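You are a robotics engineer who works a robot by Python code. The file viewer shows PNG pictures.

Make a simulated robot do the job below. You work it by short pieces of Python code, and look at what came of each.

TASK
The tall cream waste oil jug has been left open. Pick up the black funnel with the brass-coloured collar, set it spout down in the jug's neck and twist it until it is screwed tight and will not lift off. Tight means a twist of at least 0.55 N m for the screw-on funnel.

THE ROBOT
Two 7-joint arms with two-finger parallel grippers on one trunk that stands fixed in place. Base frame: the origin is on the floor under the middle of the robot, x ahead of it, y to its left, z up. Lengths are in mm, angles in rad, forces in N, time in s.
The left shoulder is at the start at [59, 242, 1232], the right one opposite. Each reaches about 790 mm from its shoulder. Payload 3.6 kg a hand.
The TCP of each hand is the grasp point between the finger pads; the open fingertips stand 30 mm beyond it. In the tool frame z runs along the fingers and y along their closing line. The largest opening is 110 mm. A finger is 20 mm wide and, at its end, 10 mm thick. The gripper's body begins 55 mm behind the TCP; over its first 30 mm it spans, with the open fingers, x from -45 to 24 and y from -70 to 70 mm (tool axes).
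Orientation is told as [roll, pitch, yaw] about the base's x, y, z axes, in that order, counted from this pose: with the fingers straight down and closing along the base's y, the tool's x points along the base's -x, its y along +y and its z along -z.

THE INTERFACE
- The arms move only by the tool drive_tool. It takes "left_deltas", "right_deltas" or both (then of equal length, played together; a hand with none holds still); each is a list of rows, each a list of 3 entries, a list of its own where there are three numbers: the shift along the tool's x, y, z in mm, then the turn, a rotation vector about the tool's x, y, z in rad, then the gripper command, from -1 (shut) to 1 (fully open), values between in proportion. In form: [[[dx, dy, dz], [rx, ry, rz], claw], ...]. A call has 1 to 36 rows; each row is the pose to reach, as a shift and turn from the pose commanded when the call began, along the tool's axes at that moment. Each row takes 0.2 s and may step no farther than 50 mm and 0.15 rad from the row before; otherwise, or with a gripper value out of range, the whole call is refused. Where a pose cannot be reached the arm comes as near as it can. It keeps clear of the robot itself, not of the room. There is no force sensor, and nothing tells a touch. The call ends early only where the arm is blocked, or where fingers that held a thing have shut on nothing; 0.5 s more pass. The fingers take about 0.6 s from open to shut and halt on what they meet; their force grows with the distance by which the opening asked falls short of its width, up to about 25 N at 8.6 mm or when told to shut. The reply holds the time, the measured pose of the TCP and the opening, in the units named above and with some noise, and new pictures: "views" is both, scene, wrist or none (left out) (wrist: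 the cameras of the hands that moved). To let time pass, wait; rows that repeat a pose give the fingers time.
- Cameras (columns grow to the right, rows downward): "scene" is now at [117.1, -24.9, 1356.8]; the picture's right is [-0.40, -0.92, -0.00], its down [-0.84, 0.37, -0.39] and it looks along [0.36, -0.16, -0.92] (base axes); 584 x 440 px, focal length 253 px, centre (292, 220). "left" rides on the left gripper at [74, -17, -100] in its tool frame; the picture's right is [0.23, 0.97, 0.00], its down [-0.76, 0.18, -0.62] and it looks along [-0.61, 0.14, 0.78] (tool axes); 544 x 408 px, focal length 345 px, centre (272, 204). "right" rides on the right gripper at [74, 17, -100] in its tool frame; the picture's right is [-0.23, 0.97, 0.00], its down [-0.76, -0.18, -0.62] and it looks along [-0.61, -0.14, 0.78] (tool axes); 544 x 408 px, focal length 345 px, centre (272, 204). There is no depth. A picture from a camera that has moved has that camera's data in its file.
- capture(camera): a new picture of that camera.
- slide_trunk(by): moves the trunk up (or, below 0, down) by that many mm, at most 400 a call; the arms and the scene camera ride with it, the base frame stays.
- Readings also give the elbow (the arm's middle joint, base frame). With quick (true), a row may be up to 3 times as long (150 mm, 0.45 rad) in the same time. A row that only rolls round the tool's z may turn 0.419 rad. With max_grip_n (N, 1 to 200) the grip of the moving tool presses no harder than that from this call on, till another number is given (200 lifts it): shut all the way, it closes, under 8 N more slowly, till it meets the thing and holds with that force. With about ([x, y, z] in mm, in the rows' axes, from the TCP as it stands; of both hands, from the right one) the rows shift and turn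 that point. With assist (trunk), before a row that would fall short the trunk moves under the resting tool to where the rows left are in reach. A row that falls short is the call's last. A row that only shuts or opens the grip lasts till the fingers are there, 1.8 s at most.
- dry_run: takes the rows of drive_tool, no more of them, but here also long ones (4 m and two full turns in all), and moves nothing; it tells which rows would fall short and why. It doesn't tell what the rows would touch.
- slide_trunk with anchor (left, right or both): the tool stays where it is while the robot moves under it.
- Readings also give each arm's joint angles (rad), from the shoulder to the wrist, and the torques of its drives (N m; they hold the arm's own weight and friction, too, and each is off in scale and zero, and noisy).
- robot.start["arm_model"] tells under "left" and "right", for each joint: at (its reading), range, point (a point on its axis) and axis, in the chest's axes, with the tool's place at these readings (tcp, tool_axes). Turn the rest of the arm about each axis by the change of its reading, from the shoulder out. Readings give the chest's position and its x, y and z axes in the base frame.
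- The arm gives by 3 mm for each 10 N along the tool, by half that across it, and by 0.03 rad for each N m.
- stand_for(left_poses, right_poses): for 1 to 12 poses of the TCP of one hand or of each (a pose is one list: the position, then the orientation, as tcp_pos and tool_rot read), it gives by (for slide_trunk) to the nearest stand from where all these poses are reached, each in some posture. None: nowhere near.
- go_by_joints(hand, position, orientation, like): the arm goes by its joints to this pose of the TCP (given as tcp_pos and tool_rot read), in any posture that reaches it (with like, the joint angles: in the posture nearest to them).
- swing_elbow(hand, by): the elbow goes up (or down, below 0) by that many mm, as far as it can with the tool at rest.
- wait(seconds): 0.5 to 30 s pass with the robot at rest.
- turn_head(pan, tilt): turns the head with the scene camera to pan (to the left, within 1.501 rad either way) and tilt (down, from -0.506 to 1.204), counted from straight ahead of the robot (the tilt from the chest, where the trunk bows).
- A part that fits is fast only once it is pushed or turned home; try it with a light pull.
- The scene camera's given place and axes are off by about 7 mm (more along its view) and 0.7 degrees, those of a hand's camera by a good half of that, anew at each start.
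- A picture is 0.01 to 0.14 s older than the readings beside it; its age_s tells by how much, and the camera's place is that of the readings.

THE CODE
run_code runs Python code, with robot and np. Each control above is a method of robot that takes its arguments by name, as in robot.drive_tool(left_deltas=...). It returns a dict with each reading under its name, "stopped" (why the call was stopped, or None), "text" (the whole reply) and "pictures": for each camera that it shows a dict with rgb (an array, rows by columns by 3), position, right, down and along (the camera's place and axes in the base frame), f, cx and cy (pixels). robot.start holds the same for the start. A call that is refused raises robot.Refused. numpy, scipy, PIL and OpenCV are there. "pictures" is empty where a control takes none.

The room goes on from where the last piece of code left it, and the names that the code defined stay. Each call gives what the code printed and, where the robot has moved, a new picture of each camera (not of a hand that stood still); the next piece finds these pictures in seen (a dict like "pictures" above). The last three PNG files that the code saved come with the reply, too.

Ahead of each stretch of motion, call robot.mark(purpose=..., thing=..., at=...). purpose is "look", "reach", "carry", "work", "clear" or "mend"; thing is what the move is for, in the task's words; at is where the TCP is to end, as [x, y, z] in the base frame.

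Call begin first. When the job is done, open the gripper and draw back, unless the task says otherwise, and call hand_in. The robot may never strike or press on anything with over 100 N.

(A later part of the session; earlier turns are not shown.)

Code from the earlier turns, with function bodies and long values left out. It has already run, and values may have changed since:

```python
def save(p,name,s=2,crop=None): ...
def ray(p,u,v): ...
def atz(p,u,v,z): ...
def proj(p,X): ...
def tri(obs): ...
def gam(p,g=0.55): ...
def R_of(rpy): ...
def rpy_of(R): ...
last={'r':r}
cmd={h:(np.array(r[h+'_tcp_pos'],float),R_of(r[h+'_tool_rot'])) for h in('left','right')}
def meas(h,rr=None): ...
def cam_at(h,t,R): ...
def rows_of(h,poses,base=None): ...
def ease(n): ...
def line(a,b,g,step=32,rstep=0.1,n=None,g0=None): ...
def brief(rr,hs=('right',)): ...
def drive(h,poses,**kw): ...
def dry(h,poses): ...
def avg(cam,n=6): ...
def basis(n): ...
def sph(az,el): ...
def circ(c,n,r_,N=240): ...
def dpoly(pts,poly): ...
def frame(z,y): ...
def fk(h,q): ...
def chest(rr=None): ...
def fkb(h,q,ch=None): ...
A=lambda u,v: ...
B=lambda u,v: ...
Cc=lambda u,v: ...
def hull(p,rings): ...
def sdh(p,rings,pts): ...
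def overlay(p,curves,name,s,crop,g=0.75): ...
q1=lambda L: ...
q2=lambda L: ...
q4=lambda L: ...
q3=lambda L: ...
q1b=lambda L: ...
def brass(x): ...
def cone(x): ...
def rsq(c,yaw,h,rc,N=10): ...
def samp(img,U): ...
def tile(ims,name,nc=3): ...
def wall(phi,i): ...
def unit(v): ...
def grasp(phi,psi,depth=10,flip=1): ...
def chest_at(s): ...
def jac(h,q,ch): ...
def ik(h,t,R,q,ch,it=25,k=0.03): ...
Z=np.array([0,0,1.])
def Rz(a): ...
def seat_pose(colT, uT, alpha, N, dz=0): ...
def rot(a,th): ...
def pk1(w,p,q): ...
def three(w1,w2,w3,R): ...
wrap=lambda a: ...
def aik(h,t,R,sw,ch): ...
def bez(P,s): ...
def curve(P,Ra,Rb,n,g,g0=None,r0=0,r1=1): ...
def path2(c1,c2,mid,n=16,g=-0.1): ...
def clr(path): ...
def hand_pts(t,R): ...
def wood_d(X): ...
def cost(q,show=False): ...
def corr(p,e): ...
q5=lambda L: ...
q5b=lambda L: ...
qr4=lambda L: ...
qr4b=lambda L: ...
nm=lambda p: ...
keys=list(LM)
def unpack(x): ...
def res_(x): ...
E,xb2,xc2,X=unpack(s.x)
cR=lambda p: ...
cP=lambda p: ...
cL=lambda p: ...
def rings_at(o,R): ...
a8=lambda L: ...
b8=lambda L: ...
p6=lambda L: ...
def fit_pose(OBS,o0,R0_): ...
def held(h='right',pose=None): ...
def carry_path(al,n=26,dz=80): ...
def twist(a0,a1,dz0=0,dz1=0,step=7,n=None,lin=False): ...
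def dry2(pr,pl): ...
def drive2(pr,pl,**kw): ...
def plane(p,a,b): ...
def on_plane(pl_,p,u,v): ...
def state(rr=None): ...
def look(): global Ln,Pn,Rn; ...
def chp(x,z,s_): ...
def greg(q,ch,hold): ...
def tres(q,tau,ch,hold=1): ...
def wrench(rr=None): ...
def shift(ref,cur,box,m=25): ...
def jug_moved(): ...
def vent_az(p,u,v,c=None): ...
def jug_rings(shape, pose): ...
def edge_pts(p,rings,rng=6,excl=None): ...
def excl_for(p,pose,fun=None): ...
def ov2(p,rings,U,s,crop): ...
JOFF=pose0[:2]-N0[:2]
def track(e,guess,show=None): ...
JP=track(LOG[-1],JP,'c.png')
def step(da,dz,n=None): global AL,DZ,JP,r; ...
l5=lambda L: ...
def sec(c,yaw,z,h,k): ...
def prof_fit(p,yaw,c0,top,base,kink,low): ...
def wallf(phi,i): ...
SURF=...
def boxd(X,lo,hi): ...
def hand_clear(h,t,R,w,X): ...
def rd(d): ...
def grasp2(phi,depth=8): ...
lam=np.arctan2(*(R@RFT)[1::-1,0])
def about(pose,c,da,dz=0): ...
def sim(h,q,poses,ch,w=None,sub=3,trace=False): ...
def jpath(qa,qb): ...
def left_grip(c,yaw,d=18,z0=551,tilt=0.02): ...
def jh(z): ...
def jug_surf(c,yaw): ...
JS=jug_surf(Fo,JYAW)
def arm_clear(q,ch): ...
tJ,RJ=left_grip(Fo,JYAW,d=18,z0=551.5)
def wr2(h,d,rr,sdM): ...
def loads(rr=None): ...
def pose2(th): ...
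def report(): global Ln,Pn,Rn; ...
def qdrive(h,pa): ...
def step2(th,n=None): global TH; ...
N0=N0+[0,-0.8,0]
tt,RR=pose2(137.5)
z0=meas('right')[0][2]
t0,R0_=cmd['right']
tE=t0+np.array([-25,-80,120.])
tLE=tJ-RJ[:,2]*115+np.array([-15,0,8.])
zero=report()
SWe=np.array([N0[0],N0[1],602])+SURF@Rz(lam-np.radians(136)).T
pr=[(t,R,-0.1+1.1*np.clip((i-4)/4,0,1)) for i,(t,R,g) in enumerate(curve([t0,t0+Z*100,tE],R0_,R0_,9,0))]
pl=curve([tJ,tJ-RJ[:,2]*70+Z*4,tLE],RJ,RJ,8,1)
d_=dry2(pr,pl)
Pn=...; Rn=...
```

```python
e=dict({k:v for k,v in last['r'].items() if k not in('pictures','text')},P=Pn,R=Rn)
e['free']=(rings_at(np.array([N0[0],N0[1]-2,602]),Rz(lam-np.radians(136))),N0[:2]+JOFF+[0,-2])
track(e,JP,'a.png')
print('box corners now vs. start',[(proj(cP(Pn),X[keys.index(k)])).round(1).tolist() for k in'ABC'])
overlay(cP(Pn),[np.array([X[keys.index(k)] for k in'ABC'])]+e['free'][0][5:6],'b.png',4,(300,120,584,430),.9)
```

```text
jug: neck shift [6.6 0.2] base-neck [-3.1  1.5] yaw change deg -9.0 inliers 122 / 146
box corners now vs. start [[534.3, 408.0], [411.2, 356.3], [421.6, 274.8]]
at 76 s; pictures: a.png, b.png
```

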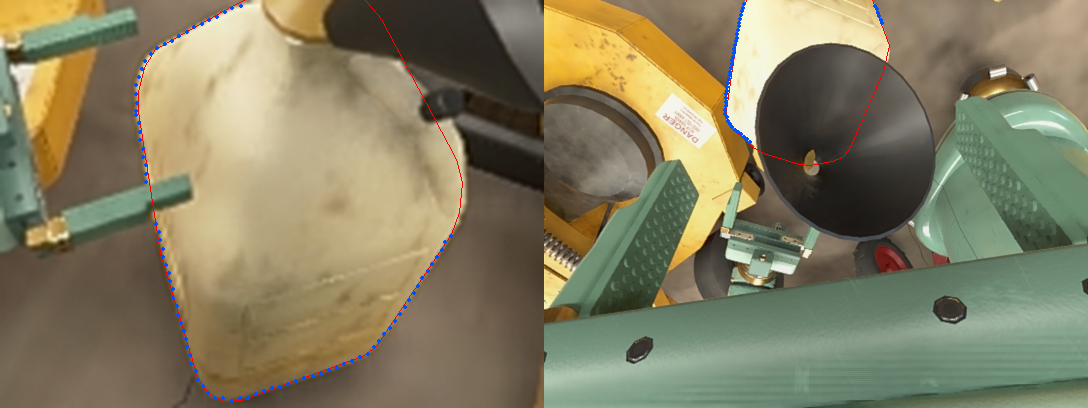

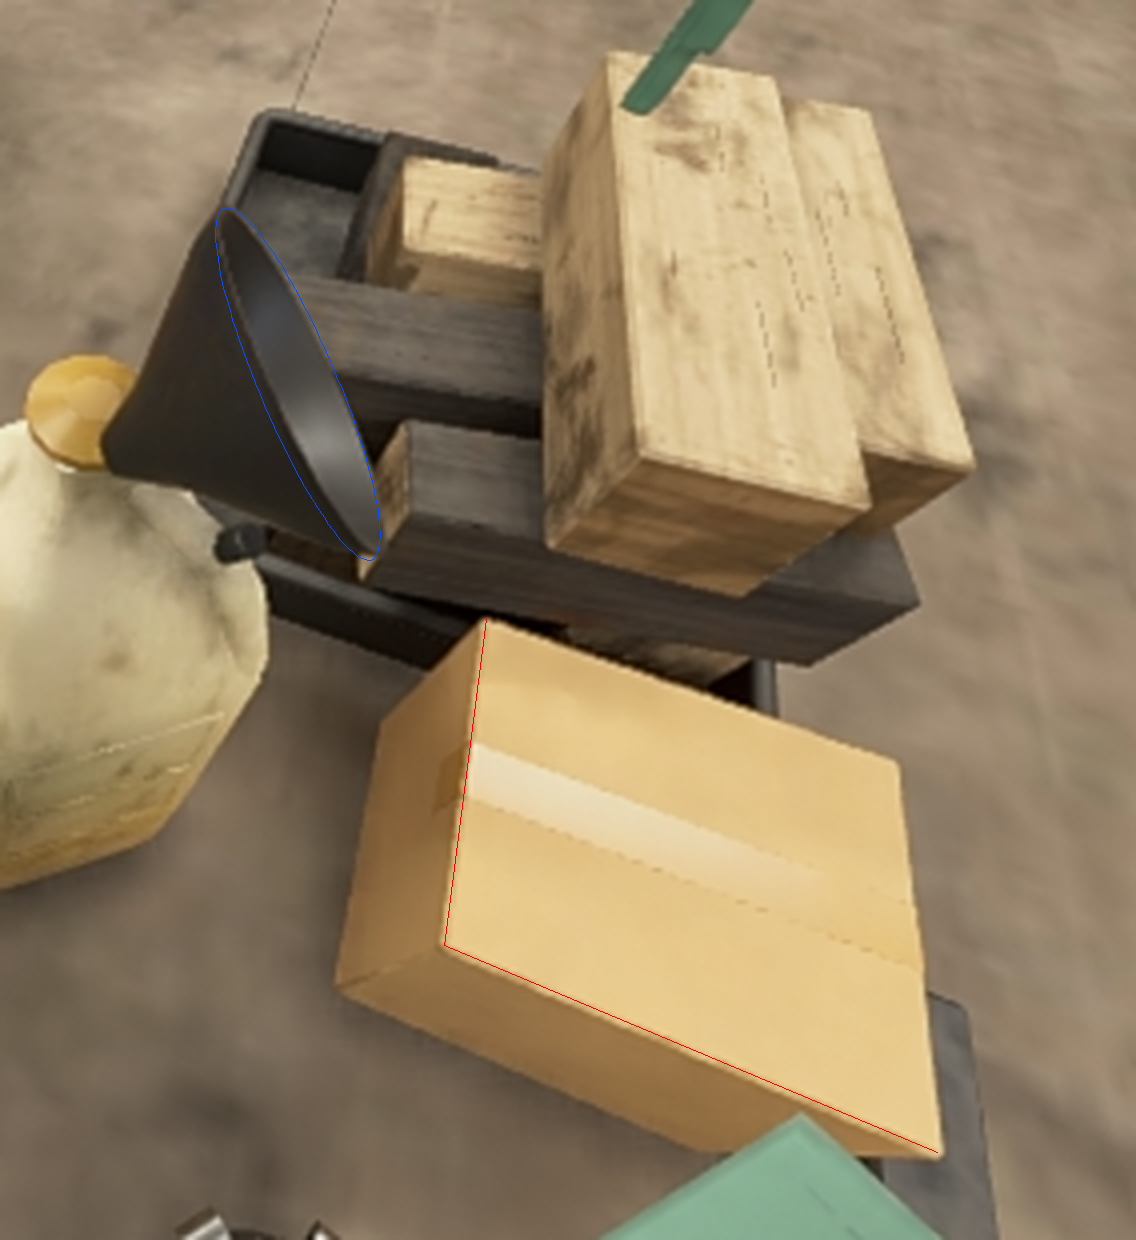

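Request:
hand_in()

```text
Handed in.
```

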